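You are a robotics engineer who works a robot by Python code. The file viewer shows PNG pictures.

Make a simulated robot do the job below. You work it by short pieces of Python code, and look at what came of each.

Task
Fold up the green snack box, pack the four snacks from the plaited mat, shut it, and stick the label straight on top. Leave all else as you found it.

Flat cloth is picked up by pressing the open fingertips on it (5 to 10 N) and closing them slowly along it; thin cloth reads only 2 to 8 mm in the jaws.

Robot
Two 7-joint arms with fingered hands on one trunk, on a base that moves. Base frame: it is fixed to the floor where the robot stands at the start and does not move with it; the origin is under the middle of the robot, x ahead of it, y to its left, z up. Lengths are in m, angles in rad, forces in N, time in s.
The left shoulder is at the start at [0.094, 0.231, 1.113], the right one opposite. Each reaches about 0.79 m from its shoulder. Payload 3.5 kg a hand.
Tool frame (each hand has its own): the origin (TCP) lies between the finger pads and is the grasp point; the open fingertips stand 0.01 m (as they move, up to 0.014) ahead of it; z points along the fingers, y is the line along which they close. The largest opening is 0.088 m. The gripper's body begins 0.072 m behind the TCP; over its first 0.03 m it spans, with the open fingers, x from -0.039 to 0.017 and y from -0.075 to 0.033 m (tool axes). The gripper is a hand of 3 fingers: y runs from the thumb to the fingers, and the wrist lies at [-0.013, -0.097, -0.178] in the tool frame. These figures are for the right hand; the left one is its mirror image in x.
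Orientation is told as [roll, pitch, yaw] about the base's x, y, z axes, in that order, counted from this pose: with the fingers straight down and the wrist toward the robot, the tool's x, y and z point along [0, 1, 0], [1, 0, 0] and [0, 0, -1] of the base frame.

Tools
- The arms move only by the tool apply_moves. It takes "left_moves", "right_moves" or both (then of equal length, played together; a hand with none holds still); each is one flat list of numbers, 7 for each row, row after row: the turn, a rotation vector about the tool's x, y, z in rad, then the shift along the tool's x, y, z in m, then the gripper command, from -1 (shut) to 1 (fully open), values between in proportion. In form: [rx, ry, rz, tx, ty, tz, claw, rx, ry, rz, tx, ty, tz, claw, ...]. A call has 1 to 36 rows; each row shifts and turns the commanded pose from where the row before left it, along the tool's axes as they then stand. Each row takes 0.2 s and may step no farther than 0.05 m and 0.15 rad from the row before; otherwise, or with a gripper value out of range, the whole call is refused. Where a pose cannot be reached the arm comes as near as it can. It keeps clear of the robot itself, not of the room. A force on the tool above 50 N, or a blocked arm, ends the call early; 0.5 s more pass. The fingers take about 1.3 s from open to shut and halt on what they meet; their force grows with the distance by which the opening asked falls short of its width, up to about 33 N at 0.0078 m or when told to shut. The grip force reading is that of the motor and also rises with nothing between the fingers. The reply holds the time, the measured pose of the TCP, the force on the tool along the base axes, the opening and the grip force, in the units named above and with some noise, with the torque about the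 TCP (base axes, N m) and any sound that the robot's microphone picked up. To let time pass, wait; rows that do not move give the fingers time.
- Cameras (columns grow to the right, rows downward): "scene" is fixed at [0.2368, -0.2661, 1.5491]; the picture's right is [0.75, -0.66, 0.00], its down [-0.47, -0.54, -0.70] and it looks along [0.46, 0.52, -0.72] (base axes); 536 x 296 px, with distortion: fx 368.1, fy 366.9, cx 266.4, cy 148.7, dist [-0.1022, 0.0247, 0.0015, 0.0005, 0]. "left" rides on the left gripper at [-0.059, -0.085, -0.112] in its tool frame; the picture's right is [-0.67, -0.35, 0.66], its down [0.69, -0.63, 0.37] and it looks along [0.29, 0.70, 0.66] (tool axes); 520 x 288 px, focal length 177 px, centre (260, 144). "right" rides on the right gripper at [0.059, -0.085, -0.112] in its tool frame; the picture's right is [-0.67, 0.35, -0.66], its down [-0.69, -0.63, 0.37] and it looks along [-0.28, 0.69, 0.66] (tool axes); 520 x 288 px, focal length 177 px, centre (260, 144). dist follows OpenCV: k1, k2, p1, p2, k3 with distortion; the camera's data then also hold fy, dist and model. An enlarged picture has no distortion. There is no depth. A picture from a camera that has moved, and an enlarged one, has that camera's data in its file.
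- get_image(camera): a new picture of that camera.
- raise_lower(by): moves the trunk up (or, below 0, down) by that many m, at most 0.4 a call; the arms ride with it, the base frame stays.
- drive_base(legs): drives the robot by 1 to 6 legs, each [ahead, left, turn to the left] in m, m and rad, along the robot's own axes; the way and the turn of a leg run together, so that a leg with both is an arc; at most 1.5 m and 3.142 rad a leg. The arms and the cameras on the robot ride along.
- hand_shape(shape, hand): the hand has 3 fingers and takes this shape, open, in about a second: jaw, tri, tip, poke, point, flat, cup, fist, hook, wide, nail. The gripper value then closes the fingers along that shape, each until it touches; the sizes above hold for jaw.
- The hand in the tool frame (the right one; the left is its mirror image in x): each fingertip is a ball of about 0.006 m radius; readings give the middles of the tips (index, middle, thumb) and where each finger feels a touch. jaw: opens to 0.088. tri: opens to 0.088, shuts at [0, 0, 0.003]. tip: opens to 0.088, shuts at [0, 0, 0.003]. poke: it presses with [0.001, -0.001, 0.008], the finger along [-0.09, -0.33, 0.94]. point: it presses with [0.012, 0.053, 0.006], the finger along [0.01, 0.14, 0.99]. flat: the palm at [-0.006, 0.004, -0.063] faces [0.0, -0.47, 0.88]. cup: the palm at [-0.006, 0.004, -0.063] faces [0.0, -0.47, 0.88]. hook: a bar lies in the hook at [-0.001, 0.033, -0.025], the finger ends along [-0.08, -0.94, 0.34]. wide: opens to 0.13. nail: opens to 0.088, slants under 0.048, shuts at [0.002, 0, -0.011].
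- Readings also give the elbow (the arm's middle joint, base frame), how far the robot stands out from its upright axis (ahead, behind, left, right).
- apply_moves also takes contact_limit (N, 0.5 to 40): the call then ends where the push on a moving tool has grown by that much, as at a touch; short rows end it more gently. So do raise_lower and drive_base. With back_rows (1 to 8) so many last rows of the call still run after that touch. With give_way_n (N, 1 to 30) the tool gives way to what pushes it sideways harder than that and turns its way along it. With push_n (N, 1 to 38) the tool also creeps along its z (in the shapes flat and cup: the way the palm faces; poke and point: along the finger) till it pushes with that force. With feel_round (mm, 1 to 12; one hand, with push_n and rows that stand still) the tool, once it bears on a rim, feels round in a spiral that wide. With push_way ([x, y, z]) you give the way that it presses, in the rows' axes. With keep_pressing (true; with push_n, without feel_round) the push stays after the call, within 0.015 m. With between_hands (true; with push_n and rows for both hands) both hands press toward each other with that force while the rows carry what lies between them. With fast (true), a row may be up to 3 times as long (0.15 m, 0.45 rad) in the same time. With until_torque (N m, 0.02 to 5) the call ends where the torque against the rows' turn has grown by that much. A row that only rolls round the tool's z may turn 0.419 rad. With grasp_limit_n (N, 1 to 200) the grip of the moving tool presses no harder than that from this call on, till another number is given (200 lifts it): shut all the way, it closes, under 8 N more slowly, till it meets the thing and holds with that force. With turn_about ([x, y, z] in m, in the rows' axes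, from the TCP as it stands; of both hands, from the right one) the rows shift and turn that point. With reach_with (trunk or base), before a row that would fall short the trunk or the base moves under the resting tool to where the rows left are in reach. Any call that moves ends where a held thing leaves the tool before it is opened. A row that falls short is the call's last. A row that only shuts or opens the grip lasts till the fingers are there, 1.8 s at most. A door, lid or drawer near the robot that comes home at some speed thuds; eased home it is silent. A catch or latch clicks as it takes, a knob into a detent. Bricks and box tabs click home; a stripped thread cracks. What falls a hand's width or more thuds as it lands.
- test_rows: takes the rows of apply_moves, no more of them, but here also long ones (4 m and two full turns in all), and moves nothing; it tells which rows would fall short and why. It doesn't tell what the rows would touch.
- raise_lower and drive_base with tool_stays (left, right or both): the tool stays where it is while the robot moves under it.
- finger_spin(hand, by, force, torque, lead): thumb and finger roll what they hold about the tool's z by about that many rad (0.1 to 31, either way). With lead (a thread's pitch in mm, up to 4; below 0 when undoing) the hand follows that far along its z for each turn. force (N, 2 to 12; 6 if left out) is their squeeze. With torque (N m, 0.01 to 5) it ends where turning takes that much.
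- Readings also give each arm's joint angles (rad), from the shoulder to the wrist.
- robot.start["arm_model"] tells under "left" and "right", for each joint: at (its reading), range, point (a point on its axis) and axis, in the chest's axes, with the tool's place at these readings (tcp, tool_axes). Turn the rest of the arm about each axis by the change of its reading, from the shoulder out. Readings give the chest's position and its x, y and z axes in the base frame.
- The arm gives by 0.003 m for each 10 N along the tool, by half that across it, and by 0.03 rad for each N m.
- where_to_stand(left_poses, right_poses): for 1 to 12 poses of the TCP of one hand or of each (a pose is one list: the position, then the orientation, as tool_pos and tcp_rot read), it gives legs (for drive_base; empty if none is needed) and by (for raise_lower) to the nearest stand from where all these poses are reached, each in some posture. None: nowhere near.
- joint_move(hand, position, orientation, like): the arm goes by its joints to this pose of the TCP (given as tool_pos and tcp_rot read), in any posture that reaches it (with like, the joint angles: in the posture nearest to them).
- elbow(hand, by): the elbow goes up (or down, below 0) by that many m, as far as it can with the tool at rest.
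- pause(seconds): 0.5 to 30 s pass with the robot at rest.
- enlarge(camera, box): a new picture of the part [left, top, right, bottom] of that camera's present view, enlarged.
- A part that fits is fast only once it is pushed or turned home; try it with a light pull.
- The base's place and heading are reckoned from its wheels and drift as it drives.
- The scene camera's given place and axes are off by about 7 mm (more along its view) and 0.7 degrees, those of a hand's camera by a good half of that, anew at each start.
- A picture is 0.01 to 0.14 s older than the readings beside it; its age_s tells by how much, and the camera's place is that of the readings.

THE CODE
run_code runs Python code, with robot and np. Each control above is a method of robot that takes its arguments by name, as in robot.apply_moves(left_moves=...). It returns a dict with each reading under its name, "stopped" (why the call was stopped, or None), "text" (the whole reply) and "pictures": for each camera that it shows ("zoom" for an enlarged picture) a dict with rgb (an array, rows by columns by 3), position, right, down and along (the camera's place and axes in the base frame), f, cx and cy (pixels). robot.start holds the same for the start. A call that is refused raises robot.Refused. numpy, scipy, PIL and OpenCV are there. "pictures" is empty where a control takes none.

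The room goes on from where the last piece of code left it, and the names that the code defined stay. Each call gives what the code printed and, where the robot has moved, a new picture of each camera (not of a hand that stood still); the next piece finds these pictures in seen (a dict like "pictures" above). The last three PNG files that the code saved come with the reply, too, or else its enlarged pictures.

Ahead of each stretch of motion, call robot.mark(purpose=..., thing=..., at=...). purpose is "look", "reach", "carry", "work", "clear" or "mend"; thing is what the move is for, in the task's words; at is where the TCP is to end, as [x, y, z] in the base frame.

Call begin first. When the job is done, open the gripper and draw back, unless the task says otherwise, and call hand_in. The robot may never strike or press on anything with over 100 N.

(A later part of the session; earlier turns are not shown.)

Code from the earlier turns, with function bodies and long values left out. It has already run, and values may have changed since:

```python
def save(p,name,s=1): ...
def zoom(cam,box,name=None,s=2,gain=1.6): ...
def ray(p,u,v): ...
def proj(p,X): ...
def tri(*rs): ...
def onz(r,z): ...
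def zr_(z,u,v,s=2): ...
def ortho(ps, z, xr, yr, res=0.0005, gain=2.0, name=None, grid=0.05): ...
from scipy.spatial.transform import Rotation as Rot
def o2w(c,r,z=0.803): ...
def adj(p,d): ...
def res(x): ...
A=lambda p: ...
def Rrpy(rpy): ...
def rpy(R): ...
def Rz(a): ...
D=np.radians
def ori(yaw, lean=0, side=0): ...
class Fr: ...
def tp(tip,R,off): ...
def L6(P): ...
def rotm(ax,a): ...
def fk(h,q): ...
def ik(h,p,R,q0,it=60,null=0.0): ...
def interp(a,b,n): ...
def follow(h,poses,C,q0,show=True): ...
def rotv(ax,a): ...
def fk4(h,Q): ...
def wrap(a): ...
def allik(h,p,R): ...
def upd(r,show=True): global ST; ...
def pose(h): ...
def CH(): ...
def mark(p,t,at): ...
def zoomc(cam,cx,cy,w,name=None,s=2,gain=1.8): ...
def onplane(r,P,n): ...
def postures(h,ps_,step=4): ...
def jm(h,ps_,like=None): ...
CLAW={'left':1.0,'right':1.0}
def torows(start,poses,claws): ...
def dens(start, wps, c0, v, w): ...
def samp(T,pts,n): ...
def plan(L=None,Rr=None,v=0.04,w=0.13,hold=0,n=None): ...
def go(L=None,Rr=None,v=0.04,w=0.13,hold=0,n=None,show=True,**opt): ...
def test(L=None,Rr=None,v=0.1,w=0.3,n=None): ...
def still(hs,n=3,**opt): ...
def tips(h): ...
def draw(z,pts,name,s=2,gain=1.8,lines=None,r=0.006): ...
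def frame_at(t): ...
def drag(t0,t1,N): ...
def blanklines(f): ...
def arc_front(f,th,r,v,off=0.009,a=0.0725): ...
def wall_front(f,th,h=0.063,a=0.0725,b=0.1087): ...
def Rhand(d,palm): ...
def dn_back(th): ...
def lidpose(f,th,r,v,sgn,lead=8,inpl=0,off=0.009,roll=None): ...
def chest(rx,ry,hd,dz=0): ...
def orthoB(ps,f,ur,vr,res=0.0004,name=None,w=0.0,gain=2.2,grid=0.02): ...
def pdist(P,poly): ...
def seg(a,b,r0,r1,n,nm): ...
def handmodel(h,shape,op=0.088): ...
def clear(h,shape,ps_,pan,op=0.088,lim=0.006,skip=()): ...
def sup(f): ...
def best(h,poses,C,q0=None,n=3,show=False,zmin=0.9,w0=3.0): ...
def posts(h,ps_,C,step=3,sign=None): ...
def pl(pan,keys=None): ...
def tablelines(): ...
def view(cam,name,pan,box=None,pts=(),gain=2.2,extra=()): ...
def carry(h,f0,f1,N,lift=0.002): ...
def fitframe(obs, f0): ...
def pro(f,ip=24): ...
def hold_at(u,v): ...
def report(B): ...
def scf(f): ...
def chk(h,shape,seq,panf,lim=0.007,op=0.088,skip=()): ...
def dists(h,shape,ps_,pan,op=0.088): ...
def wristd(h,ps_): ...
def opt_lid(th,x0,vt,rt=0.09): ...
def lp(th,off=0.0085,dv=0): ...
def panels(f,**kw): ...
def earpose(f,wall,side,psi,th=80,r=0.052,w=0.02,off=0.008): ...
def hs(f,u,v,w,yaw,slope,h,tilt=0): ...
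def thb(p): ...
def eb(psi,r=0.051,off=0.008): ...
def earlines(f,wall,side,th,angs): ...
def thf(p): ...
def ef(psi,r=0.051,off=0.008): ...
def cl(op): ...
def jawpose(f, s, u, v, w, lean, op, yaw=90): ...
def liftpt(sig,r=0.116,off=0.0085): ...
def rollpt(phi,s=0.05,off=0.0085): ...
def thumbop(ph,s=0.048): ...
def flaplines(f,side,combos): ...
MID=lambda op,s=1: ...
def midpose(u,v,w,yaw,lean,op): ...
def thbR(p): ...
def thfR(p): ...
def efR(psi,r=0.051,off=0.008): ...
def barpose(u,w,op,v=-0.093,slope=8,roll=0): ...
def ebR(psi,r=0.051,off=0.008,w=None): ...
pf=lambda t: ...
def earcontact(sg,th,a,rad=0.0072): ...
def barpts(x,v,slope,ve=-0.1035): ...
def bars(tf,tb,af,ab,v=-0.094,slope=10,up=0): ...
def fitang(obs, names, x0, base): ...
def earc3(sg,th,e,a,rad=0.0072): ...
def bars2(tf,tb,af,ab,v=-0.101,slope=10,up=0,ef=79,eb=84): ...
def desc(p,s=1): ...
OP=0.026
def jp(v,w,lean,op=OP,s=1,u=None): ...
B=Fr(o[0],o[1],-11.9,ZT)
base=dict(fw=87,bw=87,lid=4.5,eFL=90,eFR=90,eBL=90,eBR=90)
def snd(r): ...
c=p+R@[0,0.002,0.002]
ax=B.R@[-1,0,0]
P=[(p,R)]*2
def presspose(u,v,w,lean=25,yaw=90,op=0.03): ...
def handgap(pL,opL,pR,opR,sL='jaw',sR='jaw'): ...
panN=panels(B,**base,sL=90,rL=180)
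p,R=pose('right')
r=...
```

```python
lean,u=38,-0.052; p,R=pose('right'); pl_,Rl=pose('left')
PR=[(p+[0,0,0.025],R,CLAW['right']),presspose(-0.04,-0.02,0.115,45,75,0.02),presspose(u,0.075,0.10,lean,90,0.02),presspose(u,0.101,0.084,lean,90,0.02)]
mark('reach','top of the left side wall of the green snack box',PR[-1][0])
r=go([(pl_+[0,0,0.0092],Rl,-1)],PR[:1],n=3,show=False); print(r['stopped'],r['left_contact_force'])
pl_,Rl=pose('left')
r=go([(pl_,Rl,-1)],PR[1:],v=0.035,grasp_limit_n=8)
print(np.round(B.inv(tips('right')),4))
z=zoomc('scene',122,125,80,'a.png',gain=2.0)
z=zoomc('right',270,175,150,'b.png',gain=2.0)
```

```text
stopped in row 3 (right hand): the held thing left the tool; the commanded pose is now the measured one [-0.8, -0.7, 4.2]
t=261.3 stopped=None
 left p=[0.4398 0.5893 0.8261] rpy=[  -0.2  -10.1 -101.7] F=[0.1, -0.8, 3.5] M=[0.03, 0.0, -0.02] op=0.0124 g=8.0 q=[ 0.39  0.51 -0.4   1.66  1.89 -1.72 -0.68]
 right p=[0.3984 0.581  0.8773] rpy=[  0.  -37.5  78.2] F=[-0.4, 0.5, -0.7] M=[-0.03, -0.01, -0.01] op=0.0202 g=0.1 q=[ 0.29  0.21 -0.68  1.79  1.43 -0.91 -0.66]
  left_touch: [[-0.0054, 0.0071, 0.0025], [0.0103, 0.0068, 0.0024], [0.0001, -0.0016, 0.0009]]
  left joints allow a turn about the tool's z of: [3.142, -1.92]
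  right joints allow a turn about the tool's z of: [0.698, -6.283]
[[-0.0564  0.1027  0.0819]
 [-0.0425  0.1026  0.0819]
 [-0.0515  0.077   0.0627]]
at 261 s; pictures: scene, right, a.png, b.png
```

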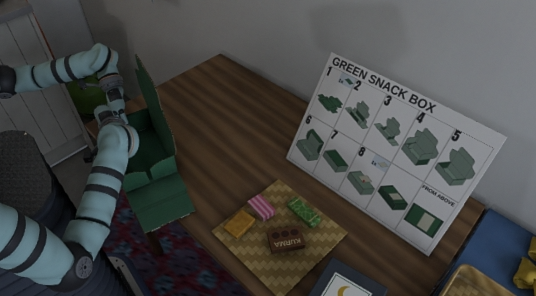

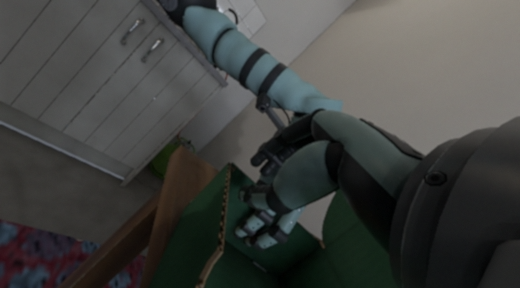

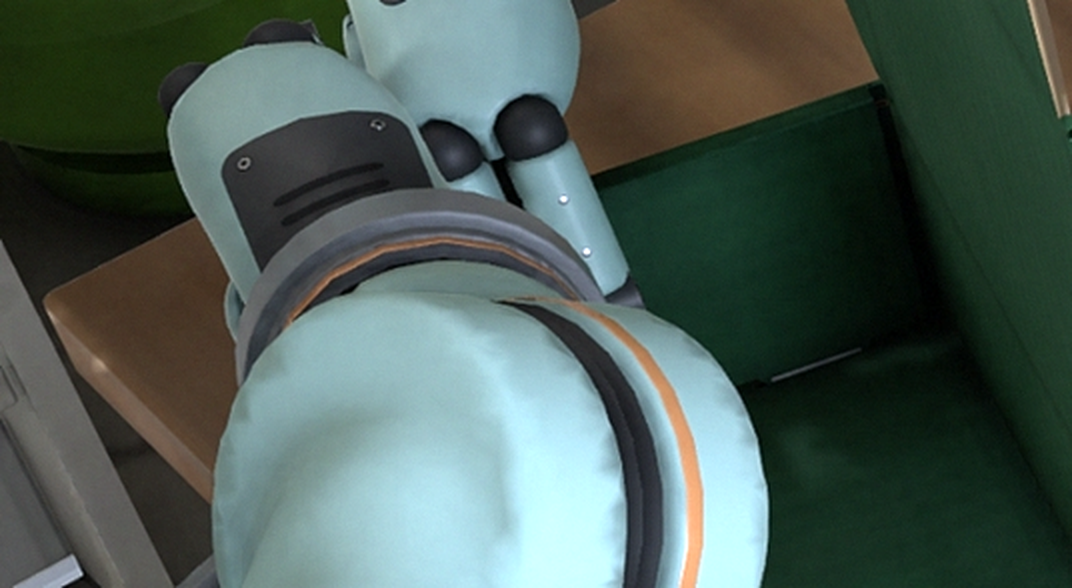

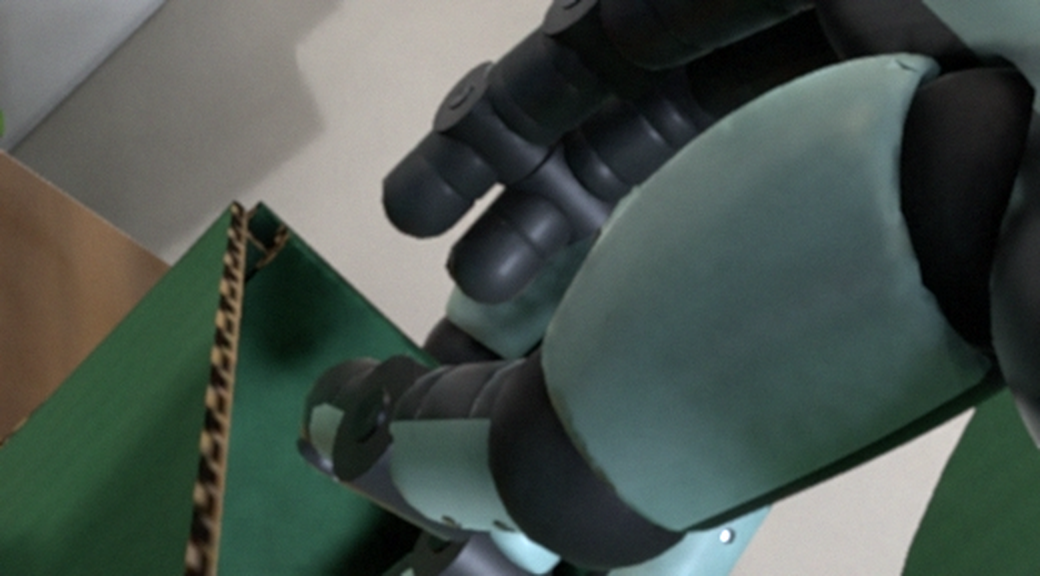

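```python
p,R=pose('right'); tgt=p+B.R@[0,-0.001,-0.020]
mark('work','top of the left side wall of the green snack box',tgt)
r=go(None,[(tgt,R)],v=0.0025,contact_limit=26); snd(r)
print(np.round(B.inv(tips('right')),4))
z=zoomc('scene',135,130,44,'a.png',gain=2.6)
z=zoomc('right',255,240,100,'b.png',gain=2.6)
```

```text
t=263.6 stopped=None
 left p=[0.4396 0.5898 0.8264] rpy=[  -0.2  -10.1 -101.7] F=[2.4, 1.0, 4.4] M=[0.02, 0.02, 0.02] op=0.0099 g=8.2 q=[ 0.4   0.51 -0.4   1.66  1.89 -1.72 -0.68]
 right p=[0.3958 0.5761 0.8652] rpy=[ -0.4 -38.4  78.2] F=[-2.6, -0.7, 15.6] M=[0.27, -0.13, 0.0] op=0.0225 g=0.2 q=[ 0.27  0.21 -0.68  1.75  1.48 -0.88 -0.75]
  left_touch: [[-0.0052, 0.0066, 0.0026], [0.0101, 0.0069, 0.0014], [-0.0001, -0.0015, 0.0013]]
  right_touch: [[0.0048, 0.0159, 0.0057], [-0.0096, 0.0182, 0.0102], None]
  right joints allow a turn about the tool's z of: [0.698, -6.283]
  heard: click, click
SOUND: ['heard: click, click']
[[-0.0577  0.1011  0.071 ]
 [-0.0441  0.1011  0.0716]
 [-0.053   0.0719  0.0504]]
at 264 s; pictures: scene, right, a.png, b.png
```

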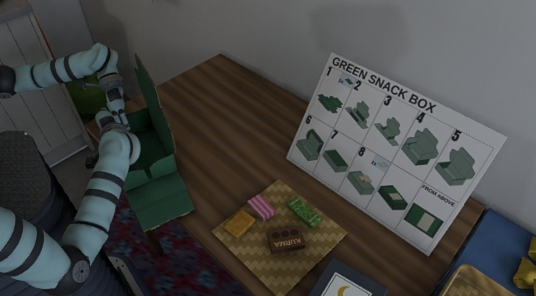

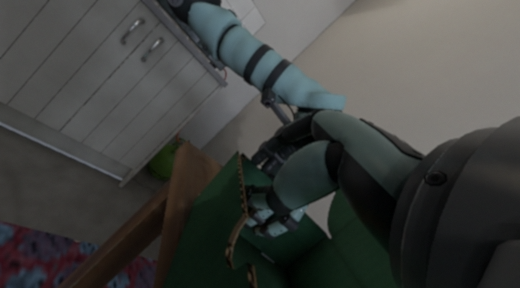

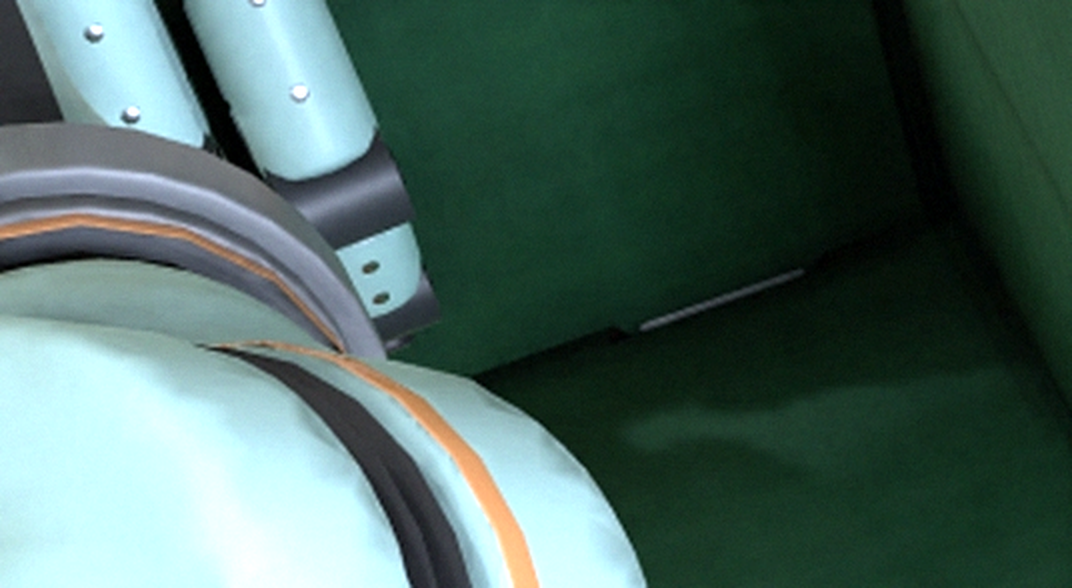

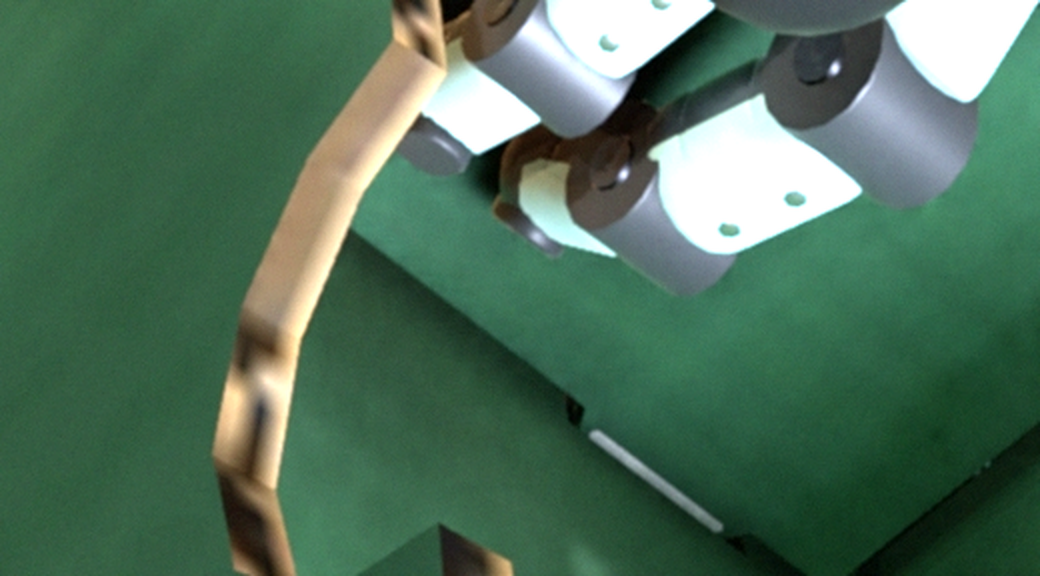

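```python
uR=-0.02
def jr(v,w,lean,op=0.088,u=None,yaw=90): return jawpose(B,-1,uR if u is None else u,v,w,lean,op,yaw)
panR=lambda s,r_: panels(B,**base,sL=90,rL=180,sR=s,rR=r_)
for yaw0 in(90,70,55):
    RA=[jr(0.27,0.06,40,yaw=yaw0),jr(0.275,0.02,42,yaw=yaw0),jr(0.262,-0.03,50,yaw=yaw0),jr(0.224,-0.03,50,yaw=yaw0)]
    RB=[jr(*liftpt(s),l,yaw=np.interp(s,[0,75],[yaw0,90])) for s,l in((15,46),(30,40),(45,32),(60,24),(75,16),(90,10))]
    print('yaw',yaw0,[round(wristd('right',q),3) for q in RA+RB])
    for q,s in zip(RA+RB,[0,0,0,0,15,30,45,60,75,90]): print('   ',s,clear('right','jaw',q,panR(s,0),0.088,lim=0.01))
    c,pth=best('right',[q[:2] for q in RA+RB],CH(),show=(yaw0==70)); print('cost',c)
```

```text
yaw 90 [np.float64(0.481), np.float64(0.517), np.float64(0.577), np.float64(0.564), np.float64(0.511), np.float64(0.467), np.float64(0.419), np.float64(0.377), np.float64(0.345), np.float64(0.328)]
    0 
    0 
    0 
    0 mid-innerR:-3 idx-innerR:-3 midtip-innerR:7 idxtip-innerR:7
    15 mid-innerR:-6 midtip-innerR:-6 idx-innerR:-6 idxtip-innerR:-6
    30 idx-innerR:-8 idxtip-innerR:-8 mid-innerR:-8 midtip-innerR:-8
    45 mid-innerR:-9 idx-innerR:-9 idxtip-innerR:-7 midtip-innerR:-7
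    60 idx-innerR:-6 mid-innerR:-6 idxtip-innerR:-6 midtip-innerR:-6
    75 idx-innerR:-4 idxtip-innerR:-4 mid-innerR:-4 midtip-innerR:-4
    90 idx-innerR:-1 idxtip-innerR:-1 mid-innerR:-1 midtip-innerR:-1
cost 0.6551260688548382
yaw 70 [np.float64(0.434), np.float64(0.474), np.float64(0.538), np.float64(0.525), np.float64(0.476), np.float64(0.439), np.float64(0.399), np.float64(0.367), np.float64(0.345), np.float64(0.328)]
    0 
    0 
    0 
    0 idx-innerR:-7 mid-innerR:-3 midtip-innerR:7 idxtip-innerR:7
    15 mid-innerR:-7 midtip-innerR:-7 idx-innerR:-6 idxtip-innerR:-6
    30 mid-innerR:-8 midtip-innerR:-8 idx-innerR:-7 idxtip-innerR:-7
    45 mid-innerR:-8 idx-innerR:-8 idxtip-innerR:-8 midtip-innerR:-7
    60 idx-innerR:-7 idxtip-innerR:-6 mid-innerR:-6 midtip-innerR:-5
    75 idx-innerR:-4 idxtip-innerR:-4 mid-innerR:-4 midtip-innerR:-4
    90 idx-innerR:-1 idxtip-innerR:-1 mid-innerR:-1 midtip-innerR:-1
cost 0.5
right [-0.3   0.46  0.25  1.76  2.33 -1.51 -1.14] [-0.03  0.11  0.95] 0.53
right [-0.25  0.41  0.25  1.57  2.38 -1.6  -1.26] [-0.01  0.13  0.94] 0.49
right [-0.12  0.32  0.25  1.2   2.51 -1.76 -1.47] [0.03 0.15 0.92] 0.35
right [-0.13  0.23  0.25  1.28  2.4  -1.71 -1.46] [0.03 0.17 0.92] 0.46
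right [-0.18  0.27  0.25  1.56  2.32 -1.7  -1.22] [0.01 0.16 0.92] 0.54
right [-0.17  0.3   0.25  1.73  2.22 -1.73 -1.01] [0.01 0.15 0.92] 0.64
right [-0.12  0.3   0.25  1.9   2.11 -1.84 -0.75] [0.03 0.15 0.92] 0.61
right [-0.02  0.24  0.25  2.03  2.04 -2.07 -0.46] [0.06 0.17 0.92] 0.49
right [ 0.07  0.41  0.05  2.1   1.95 -1.96 -0.33] [0.09 0.13 0.93] 0.41
right [ 0.15  0.21  0.05  2.16  1.9  -2.29 -0.05] [0.12 0.18 0.92] 0.35
cost 0.5122854367443577
yaw 55 [np.float64(0.4), np.float64(0.443), np.float64(0.511), np.float64(0.5), np.float64(0.452), np.float64(0.418), np.float64(0.384), np.float64(0.359), np.float64(0.345), np.float64(0.328)]
    0 
    0 
    0 
    0 idx-innerR:-9 mid-innerR:-3 midtip-innerR:7 idxtip-innerR:7
    15 mid-innerR:-7 midtip-innerR:-7 idxtip-innerR:-6 idx-innerR:-5
    30 mid-innerR:-8 midtip-innerR:-8 idx-innerR:-7 idxtip-innerR:-7
    45 idx-innerR:-8 idxtip-innerR:-8 mid-innerR:-8 midtip-innerR:-6
    60 idx-innerR:-7 idxtip-innerR:-6 mid-innerR:-5 midtip-innerR:-5
    75 idx-innerR:-4 idxtip-innerR:-4 mid-innerR:-4 midtip-innerR:-4
    90 idx-innerR:-1 idxtip-innerR:-1 mid-innerR:-1 midtip-innerR:-1
cost 0.5441704559808364
at 264 s; pictures: none, as the robot has not moved
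```

```python
yaw0=76
RA=[jr(0.2,0.105,40,0.06,u=-0.03,yaw=yaw0),jr(0.272,0.06,40,yaw=yaw0),jr(0.277,0.015,43,yaw=yaw0),jr(0.266,-0.03,50,yaw=yaw0)]
p,R=pose('right'); pl_,Rl=pose('left')
R0=[(p+[0,0,0.03],R,cl(0.02))]; R1=[presspose(-0.045,0.0,0.12,38,85,0.03)]+RA
def pinpose(u,v,w,op=0.022,yaw=-90): return (B.p(u,v,w),B.ori(yaw,0),cl(op))
L1=[pinpose(-0.014,0.103,0.085,0.032),pinpose(-0.016,0.075,0.09,0.028),pinpose(uR,0.038,0.06),pinpose(uR,0.035,0.014)]
# check
dl=dens((pl_,Rl),L1,cl(0.032),0.04,0.13); dr=dens(R0[0][:2],R1,cl(0.02),0.04,0.13); N=int(np.ceil(dr[0][-1]))
PL,CL=samp(*dl,N); PR_,CR=samp(*dr,N)
for a,b,c_,d_ in zip(PL,PR_,CL,CR): print(np.round(B.inv(a[0]),3),np.round(B.inv(b[0]),3),handgap(a,(c_+1)*.044,b,(d_+1)*.044),'|',clear('left','jaw',a,panR(0,0),(c_+1)*.044,lim=0.005),'|',clear('right','jaw',b,panR(0,0),(d_+1)*.044,lim=0.008))
```

```text
Traceback (most recent call last):
  File "code122", line 1, in presspose
    def presspose(u,v,w,lean=25,yaw=90,op=0.03): return jawpose(B,-1,u,-v,w,lean,op,yaw)
                                                        ~~~~~~~^^^^^^^^^^^^^^^^^^^^^^^^^
  File "code77", line 6, in jawpose
    return tp(f.p(u,s*v,w),f.ori(-s*yaw,lean),[0.002*s,op/2+0.006,0.003])+(cl(op),)
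                           ~~~~~^^^^^^^^^^^^^
  File "code10", line 16, in ori
    def ori(s,yaw,lean=0,side=0): return ori(yaw+s.yaw,lean,side)
                                         ~~~^^^^^^^^^^^^^^^^^^^^^
  File "code10", line 9, in ori
    return Rz(D(yaw))@Rot.from_euler('y',-D(lean)).as_matrix()@Rot.from_euler('x',D(side)).as_matrix()@R0
           ~~~~~~~~~~~~~~~~~~~~~~~~~~~~~~~~~~~~~~~~~~~~~~~~~~~~~~~~~~~~~~~~~~~~~~~~~~~~~~~~~~~~~~~~~~~^~~
ValueError: setting an array element with a sequence. The requested array has an inhomogeneous shape after 2 dimensions. The detected shape was (1, 3) + inhomogeneous part.
at 264 s; pictures: none, as the robot has not moved
```

```python
Rlift=R0
R0=np.array([[0,1,0],[1,0,0],[0,0,-1.]]).T
print(np.round(B.ori(-90,0),3),np.round(pose('left')[1],3))
Rgo=[presspose(-0.045,0.0,0.12,38,85,0.03)]+RA
def pinpose(u,v,w,op=0.022,yaw=-90): return (B.p(u,v,w),B.ori(yaw,0),cl(op))
Lgo=[pinpose(-0.014,0.103,0.085,0.032),pinpose(-0.016,0.075,0.09,0.028),pinpose(uR,0.038,0.06),pinpose(uR,0.035,0.014)]
dl=dens((pl_,Rl),Lgo,cl(0.032),0.04,0.13); dr=dens(Rlift[0][:2],Rgo,cl(0.02),0.04,0.13); N=int(np.ceil(dr[0][-1]))
PL,CL=samp(*dl,N); PR_,CR=samp(*dr,N)
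for qa,qb,ca,cb in zip(PL,PR_,CL,CR): print(np.round(B.inv(qa[0]),3),np.round(B.inv(qb[0]),3),handgap(qa,(ca+1)*.044,qb,(cb+1)*.044),'|',clear('left','jaw',qa,panR(0,0),(ca+1)*.044,lim=0.005),'|',clear('right','jaw',qb,panR(0,0),(cb+1)*.044,lim=0.008))
```

```text
[[ 0.979 -0.206  0.   ]
 [-0.206 -0.979  0.   ]
 [ 0.     0.    -1.   ]] [[ 0.979 -0.2   -0.038]
 [-0.203 -0.964 -0.171]
 [-0.003  0.175 -0.985]]
[-0.013  0.106  0.038] [-0.051  0.045  0.099] idx-midtip 17 |  | 
[-0.014  0.105  0.052] [-0.05   0.006  0.105] idx-midtip 42 |  | 
[-0.014  0.104  0.066] [-0.048 -0.033  0.108] idx-midtip 71 |  | 
[-0.014  0.103  0.08 ] [-0.046 -0.072  0.103] idx-midtip 103 |  | 
[-0.015  0.094  0.087] [-0.044 -0.111  0.098] idx-idxtip 130 |  | 
[-0.016  0.08   0.089] [-0.043 -0.15   0.094] idx-idxtip 153 |  | 
[-0.017  0.068  0.084] [-0.041 -0.189  0.089] idx-idxtip 178 |  | 
[-0.018  0.057  0.075] [-0.039 -0.228  0.084] idx-idxtip 204 |  | 
[-0.019  0.046  0.067] [-0.036 -0.261  0.062] idx-idxtip 223 |  | 
[-0.02   0.038  0.056] [-0.033 -0.294  0.041] idx-idxtip 244 |  | 
[-0.02   0.037  0.042] [-0.032 -0.312  0.01 ] idx-idxtip 261 |  | 
[-0.02   0.036  0.028] [-0.031 -0.31  -0.029] idx-idxtip 264 |  | 
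[-0.02   0.035  0.014] [-0.03  -0.299 -0.066] idx-idxtip 260 | midtip-base:4 idxtip-base:4 thumbtip-base:5 |
at 264 s; pictures: none, as the robot has not moved
```

```python
mark('reach','right side wall of the green snack box',RA[-1][0])
r=go([(pl_,Rl,cl(0.032))],Rlift,n=3,show=False,grasp_limit_n=3); print(r['stopped'])
r=go(Lgo,Rgo,n=17,show=False); print(r['stopped'])
r=still(['left'],4,push_n=15,keep_pressing=True)
zs=A(zoomc('scene',150,165,190,'a.png'))
c=orthoB([zs],scf(B),(-0.1,0.14),(-0.135,0.135),res=0.0003,w=0.0615,grid=0.01,name='b.png')
z=view('right','c.png',panR(0,0))
```

```text
None
None
t=271.2 stopped=None
 left p=[0.4202 0.5189 0.8134] rpy=[   0.2   -0.1 -102. ] F=[0.2, 1.4, 16.3] M=[0.24, 0.07, -0.02] op=0.0219 g=1.6 q=[ 0.48  0.4  -0.61  1.72  1.59 -1.67 -0.45]
 right p=[0.3386 0.1964 0.7315] rpy=[  0.1 -50.5  64. ] F=[0.4, -0.4, 0.3] M=[0.01, -0.01, 0.02] op=0.0868 g=0.0 q=[-0.06  0.46  0.06  1.08  2.68 -1.78 -1.55]
  left_mean force: [0.08, 1.11, 12.68]
  left_still pressing with: 15
  left_touch: [[-0.0082, 0.0171, 0.0103], None, [-0.0029, -0.0215, 0.0102]]
  right_mean force: [0.0, -0.17, -0.04]
  left joints allow a turn about the tool's z of: [3.84, -1.745]
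at 271 s; pictures: scene, right, left, a.png, b.png, c.png
```

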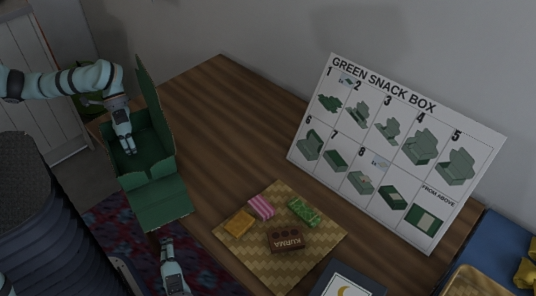

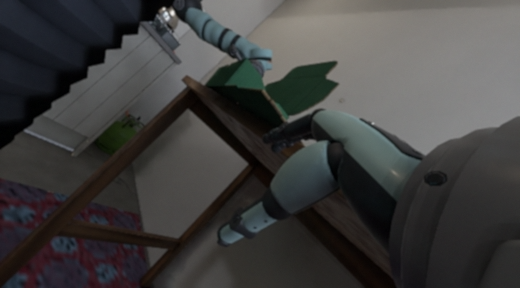

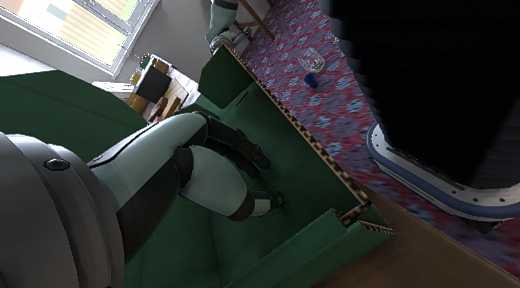

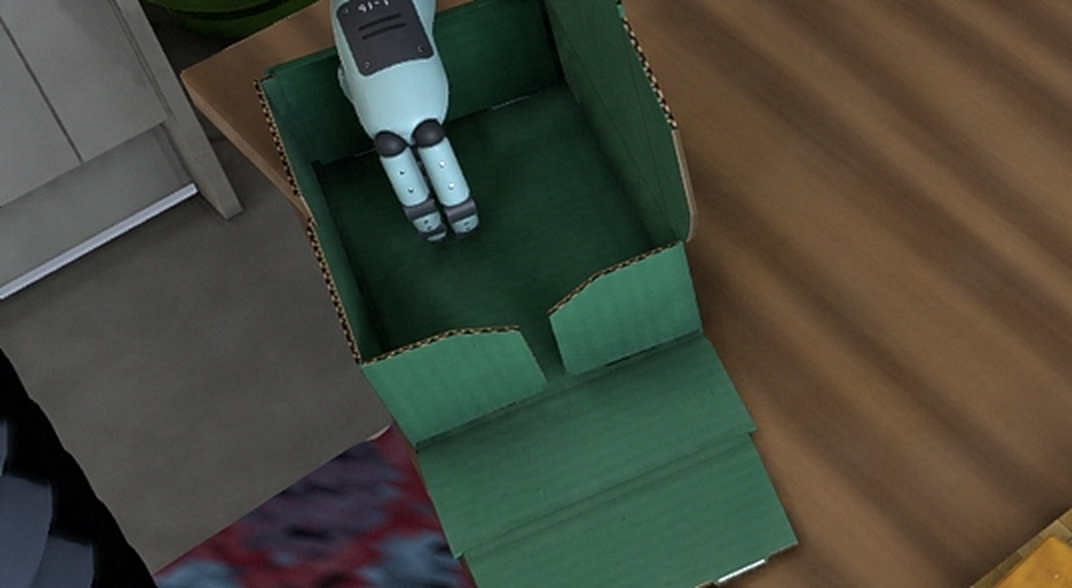

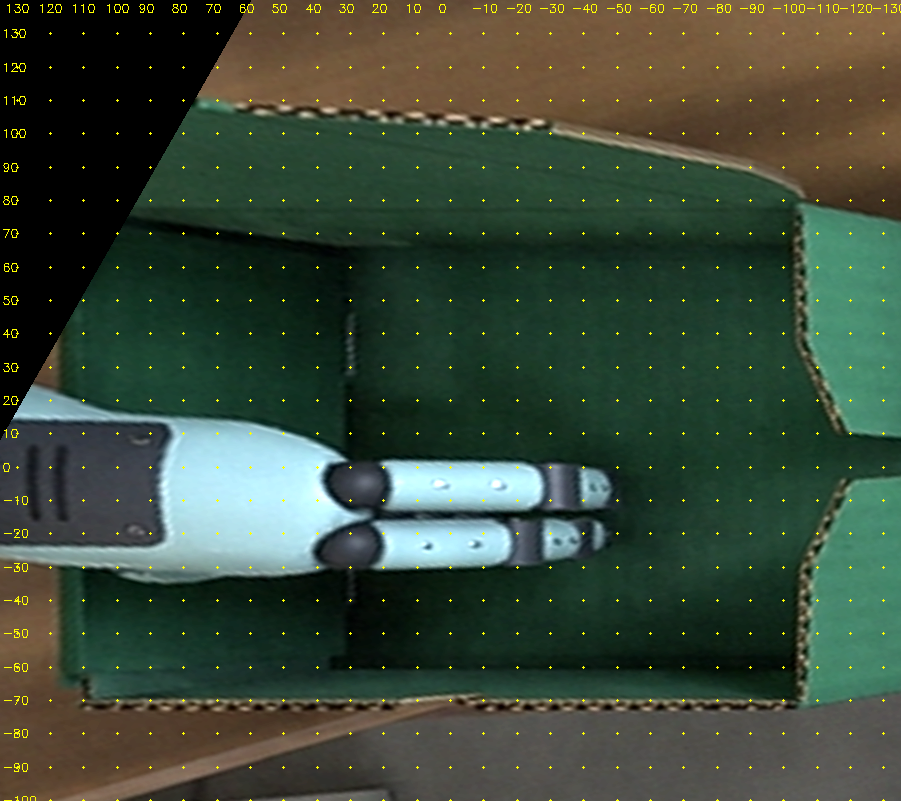

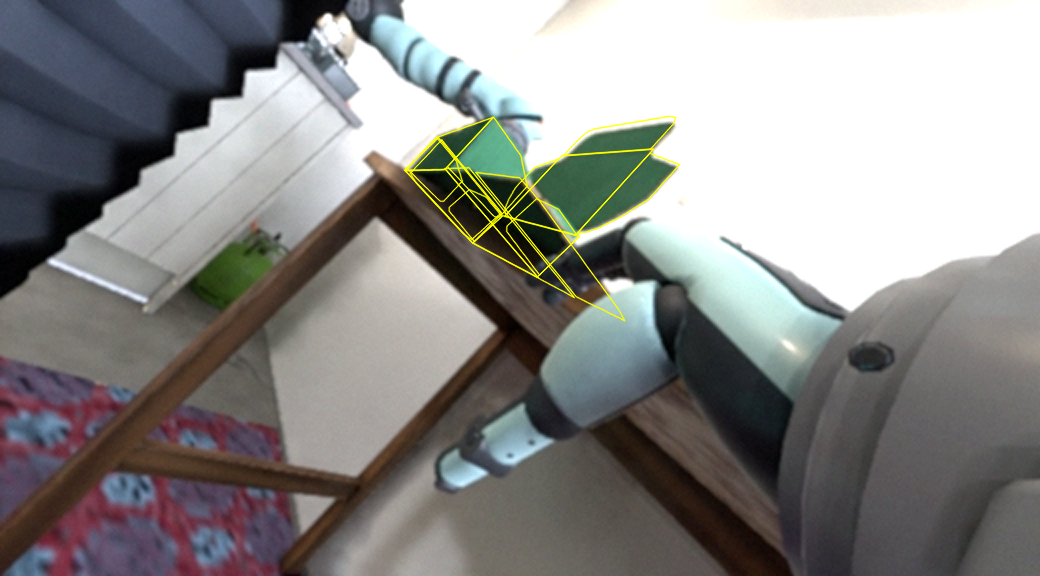

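```python
RB=[jr(0.224,-0.03,50,yaw=yaw0)]+[jr(*liftpt(s,r=rr),l,op=o_,yaw=np.interp(s,[0,75],[yaw0,90])) for s,l,o_,rr in((15,46,0.088,0.116),(30,42,0.088,0.116),(45,37,0.075,0.116),(60,32,0.05,0.114),(73,28,0.026,0.112))]
RC=[jr(0.122,0.107,24,OP),jr(0.098,0.103,16,OP)]
for q,(s,r_) in zip(RB+RC,[(0,0),(20,0),(35,0),(52,0),(67,0),(80,0),(90,0),(90,24)]): print(s,r_,clear('right','jaw',q,panR(s,r_),(q[2]+1)*.044,lim=0.01))
mark('work','right side wall of the green snack box',jr(0.079,0.024,-4,OP)[0])
r=go(None,RB,v=0.02,w=0.1)
print(np.round(B.inv(tips('right')),4))
zs=A(zoomc('scene',150,165,150,'a.png'))
z=view('left','c.png',panR(78,3),box=(210,90,200))
```

```text
0 0 idx-innerR:-6 mid-innerR:-3 midtip-innerR:7 idxtip-innerR:7
20 0 idx-innerR:-6 mid-innerR:-3 idxtip-innerR:-0 midtip-innerR:1
35 0 idx-innerR:0 mid-innerR:2 idxtip-innerR:2 midtip-innerR:3
52 0 idx-innerR:8 idxtip-innerR:8 mid-innerR:9 midtip-innerR:9
67 0 idx-innerR:8 mid-innerR:9 idxtip-innerR:9 midtip-innerR:10
80 0 idx-innerR:8 mid-innerR:8 idxtip-innerR:10
90 0 idx-innerR:3 mid-innerR:3 idxtip-innerR:3 midtip-innerR:3
90 24 idxtip-innerR:-3 midtip-innerR:-3 idx-innerR:-1 mid-innerR:-1
t=272.7 stopped=stopped in row 6 (left hand): the held thing left the tool; the commanded pose is now the measured one
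 left p=[0.4206 0.519  0.8134] rpy=[   0.2   -0.1 -102. ] F=[-0.6, 1.1, 13.1] M=[0.18, 0.08, 0.06] op=0.0224 g=0.1 q=[ 0.48  0.4  -0.61  1.72  1.59 -1.67 -0.45]
 right p=[0.3499 0.2374 0.7648] rpy=[  0.  -47.3  65.7] F=[0.2, -0.9, -0.2] M=[0.0, 0.01, -0.03] op=0.0871 g=0.0 q=[-0.14  0.45  0.03  1.4   2.5  -1.58 -1.44]
  left_still pressing with: 15
  left_touch: [[-0.0075, 0.0168, 0.0092], None, [-0.0046, -0.0211, 0.0101]]
  right_touch: [None, [-0.0083, 0.0596, -0.0314], None]
  right joints allow a turn about the tool's z of: [1.222, -2.793]
  stopped in row 6 (left hand): the held thing left the tool; the commanded pose is now the measured one
[[-0.0255 -0.2214 -0.0045]
 [-0.0123 -0.2237 -0.0028]
 [-0.0357 -0.2894 -0.076 ]]
at 273 s; pictures: scene, right, a.png, c.png
```

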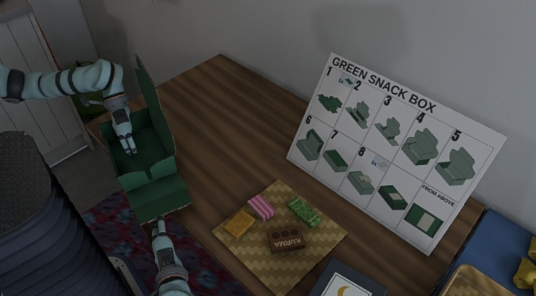

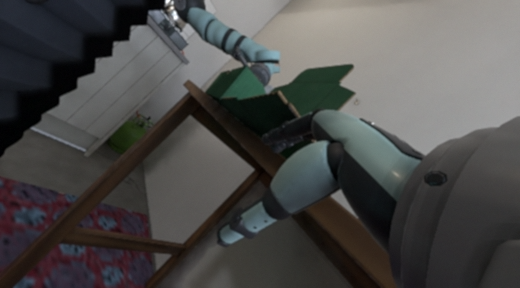

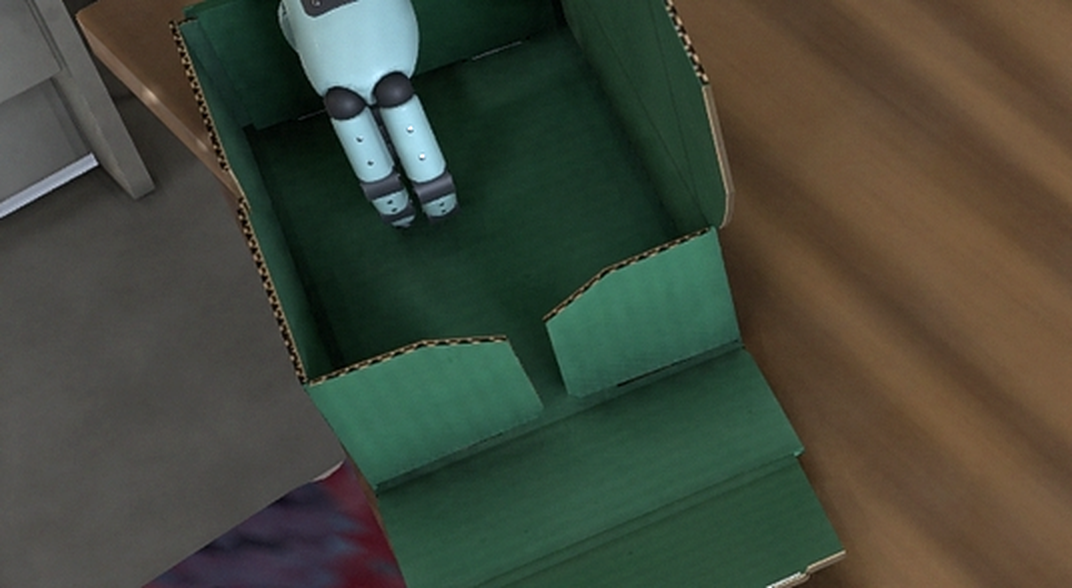

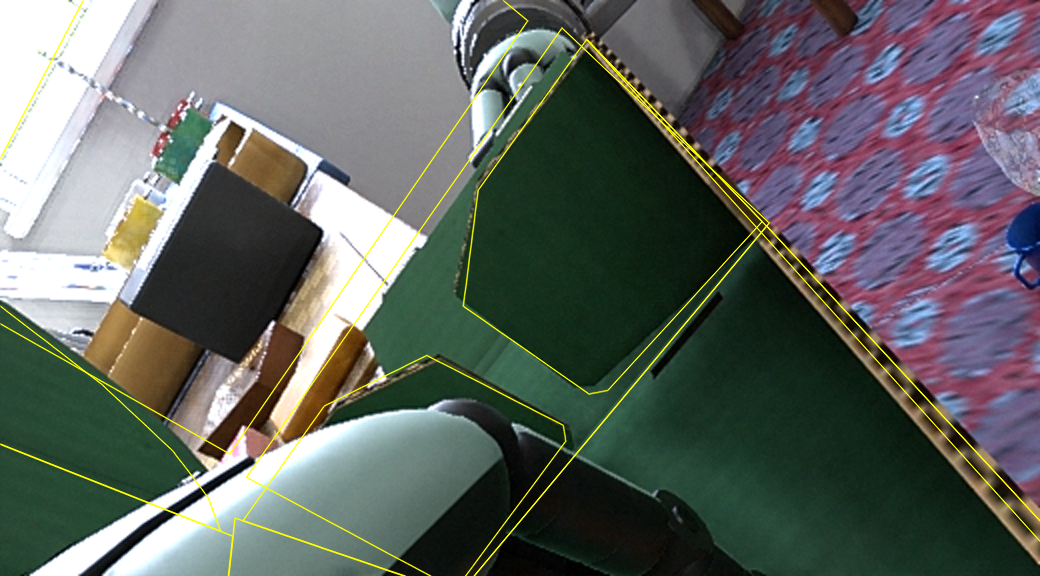

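```python
r=go(None,RB[1:],v=0.02,w=0.1)
print(np.round(B.inv(tips('right')),4))
zs=A(zoomc('scene',150,160,150,'a.png'))
z=view('left','c.png',panR(76,3),box=(210,90,200))
```

```text
t=276.3 stopped=None
 left p=[0.4202 0.5192 0.8136] rpy=[   0.2    0.1 -101.9] F=[-0.1, 2.3, 15.2] M=[0.25, 0.0, 0.09] op=0.0214 g=0.1 q=[ 0.48  0.4  -0.61  1.72  1.59 -1.67 -0.44]
 right p=[0.3761 0.3242 0.8996] rpy=[ -0.1 -28.2  77.8] F=[-1.2, -0.6, 0.3] M=[0.01, -0.02, 0.02] op=0.0254 g=0.0 q=[ 0.05  0.72 -0.21  2.05  2.01 -1.3  -0.7 ]
  left_still pressing with: 15
  left_touch: [[-0.0089, 0.0195, 0.0099], None, [-0.0034, -0.0205, 0.0103]]
  right_touch: [None, [-0.0083, 0.0371, -0.0036], None]
  right joints allow a turn about the tool's z of: [2.094, -3.665]
[[-0.0256 -0.1485  0.1032]
 [-0.0116 -0.1481  0.1034]
 [-0.0203 -0.183   0.0849]]
at 276 s; pictures: scene, right, a.png, c.png
```

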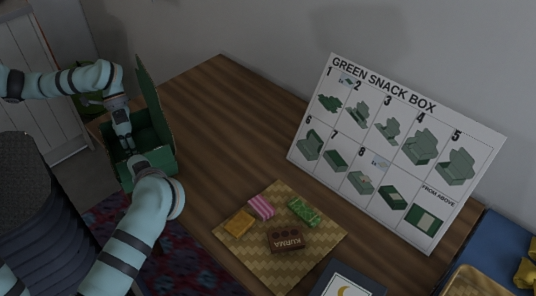

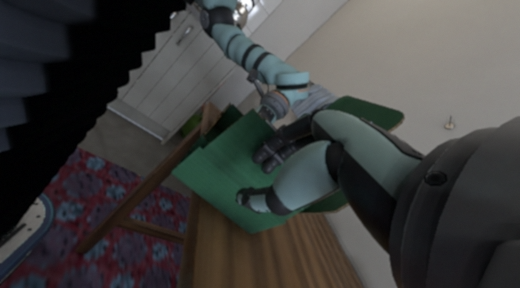

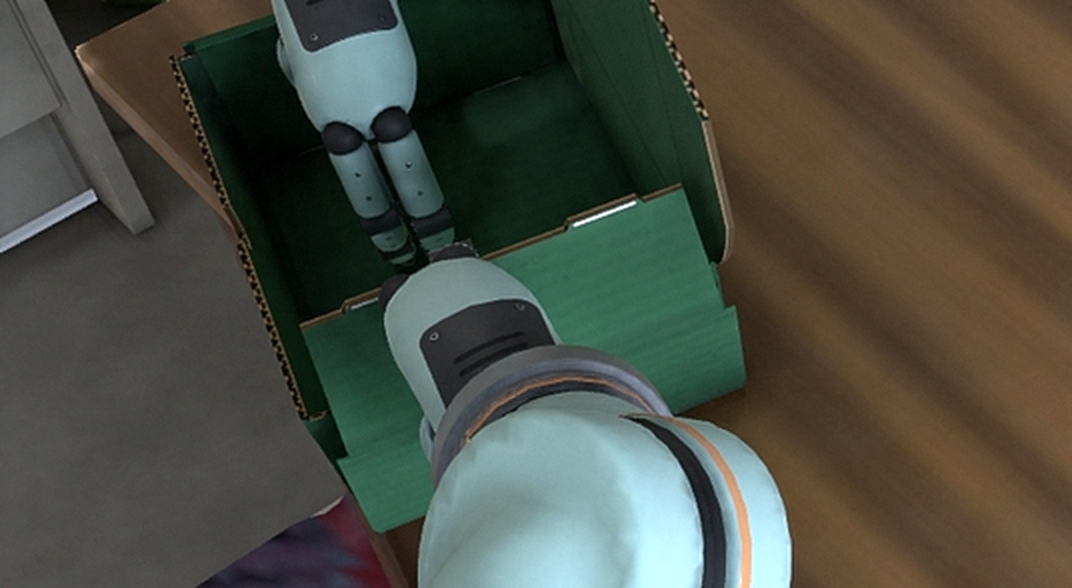

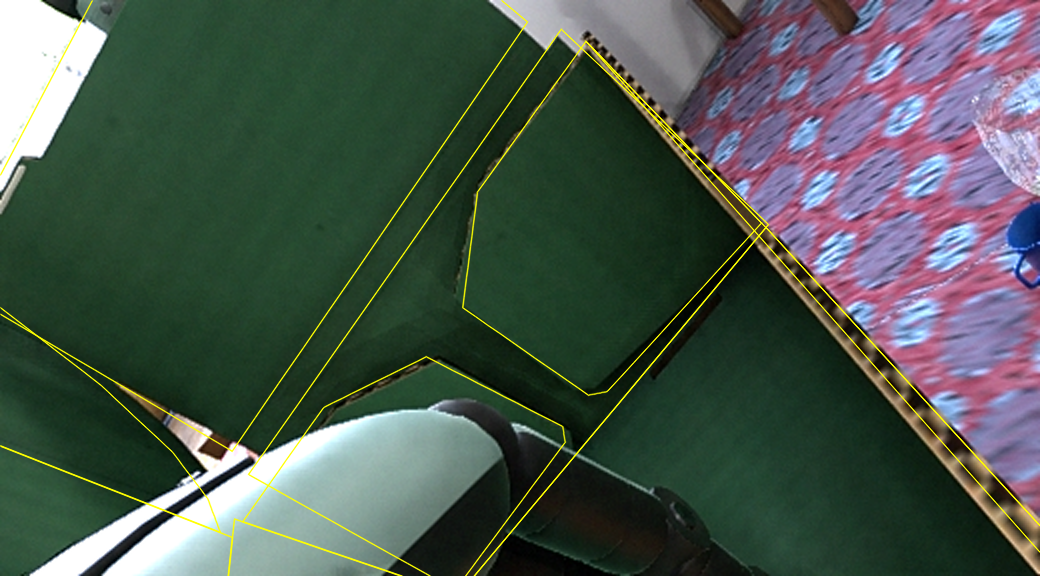

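```python
RC=[jr(0.122,0.107,24,OP),jr(0.098,0.103,16,OP),jr(0.087,0.095,8,OP)]
r=go(None,RC,v=0.008,contact_limit=6)
print(np.round(B.inv(tips('right')),4))
zs=A(zoomc('scene',150,160,150,'a.png'))
z=view('left','c.png',panR(90,50),box=(210,90,260))
```

```text
t=279.3 stopped=None
 left p=[0.42   0.5201 0.8128] rpy=[   0.2    0.  -102. ] F=[-0.6, 2.5, 13.8] M=[0.26, -0.02, 0.02] op=0.0224 g=0.1 q=[ 0.48  0.4  -0.61  1.72  1.59 -1.67 -0.45]
 right p=[0.3854 0.3848 0.8987] rpy=[-0.3 -7.7 77.9] F=[-0.7, -2.0, 0.6] M=[0.02, 0.0, -0.01] op=0.0257 g=0.1 q=[ 0.36  0.7  -0.52  2.16  1.58 -1.44 -0.09]
  left_still pressing with: 15
  left_touch: [None, [0.0051, 0.0146, 0.0101], [-0.0029, -0.0193, 0.0094]]
  right_touch: [None, [-0.0088, 0.0349, -0.0005], None]
  right joints allow a turn about the tool's z of: [1.92, -4.189]
[[-0.028  -0.0876  0.0955]
 [-0.015  -0.0858  0.0957]
 [-0.0236 -0.125   0.0906]]
at 279 s; pictures: scene, right, a.png, c.png
```

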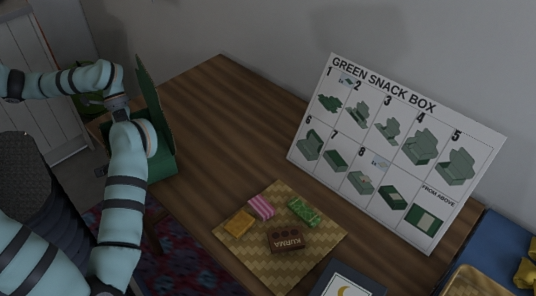

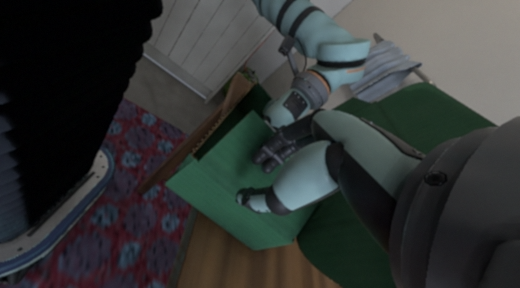

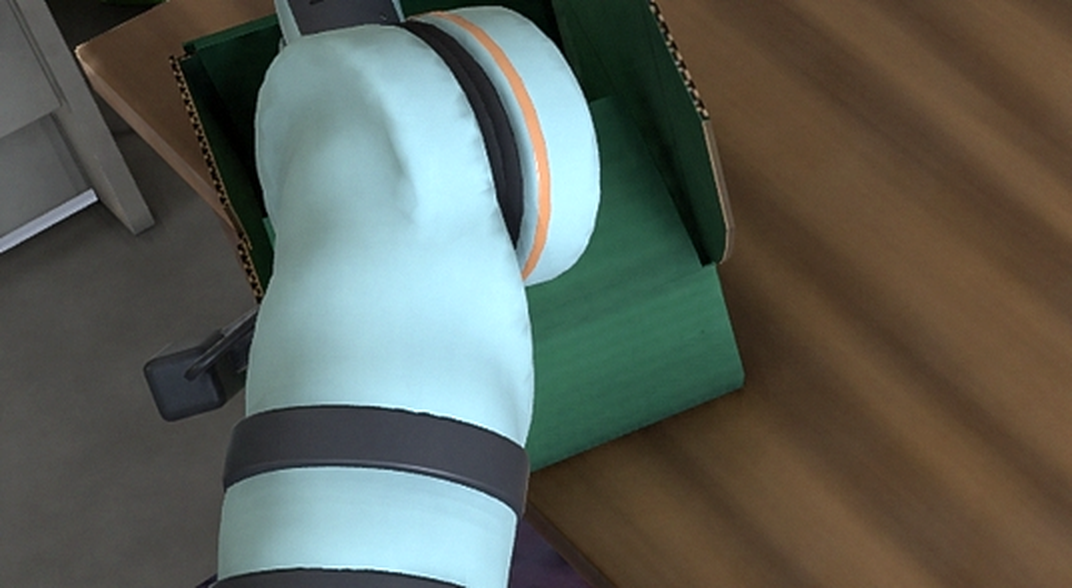

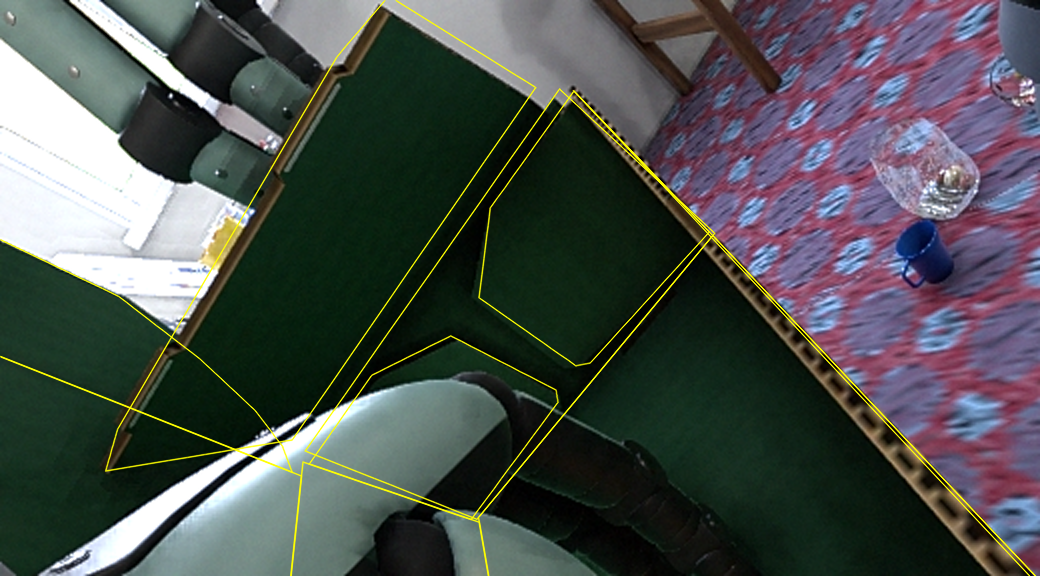

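```python
RD=[jr(0.083,0.085,2,OP,u=-0.018),jr(0.082,0.072,0,OP,u=-0.016),jr(0.082,0.06,-1,OP,u=-0.014),jr(0.081,0.046,-2,OP,u=-0.012),jr(0.081,0.024,-4,OP,u=-0.010)]
r=go(None,RD,v=0.005,contact_limit=16)
print(np.round(B.inv(tips('right')),4))
z=view('left','c.png',panR(90,158),box=(230,110,200))
z=view('right','b.png',panR(90,158),box=(250,190,240))
```

```text
t=282.6 stopped=None
 left p=[0.4194 0.5187 0.8129] rpy=[   0.2   -0.6 -101.8] F=[0.4, -1.5, 15.5] M=[-0.02, 0.06, -0.01] op=0.0231 g=0.1 q=[ 0.47  0.4  -0.61  1.72  1.59 -1.66 -0.45]
 right p=[0.3985 0.3889 0.8305] rpy=[ 0.4  3.6 78.4] F=[-0.6, 1.3, 2.2] M=[0.01, -0.04, 0.03] op=0.0249 g=0.1 q=[ 0.44  0.61 -0.68  1.96  1.43 -1.51 -0.07]
  left_still pressing with: 15
  left_touch: [[-0.0091, 0.0173, 0.0097], None, [-0.0029, -0.0202, 0.0097]]
  right_touch: [[0.0055, 0.0144, 0.0053], [-0.0088, 0.0135, 0.0064], None]
  right joints allow a turn about the tool's z of: [1.92, -4.189]
[[-0.0174 -0.0798  0.0237]
 [-0.0034 -0.0801  0.023 ]
 [-0.0115 -0.119   0.0264]]
at 283 s; pictures: scene, right, c.png, b.png
```

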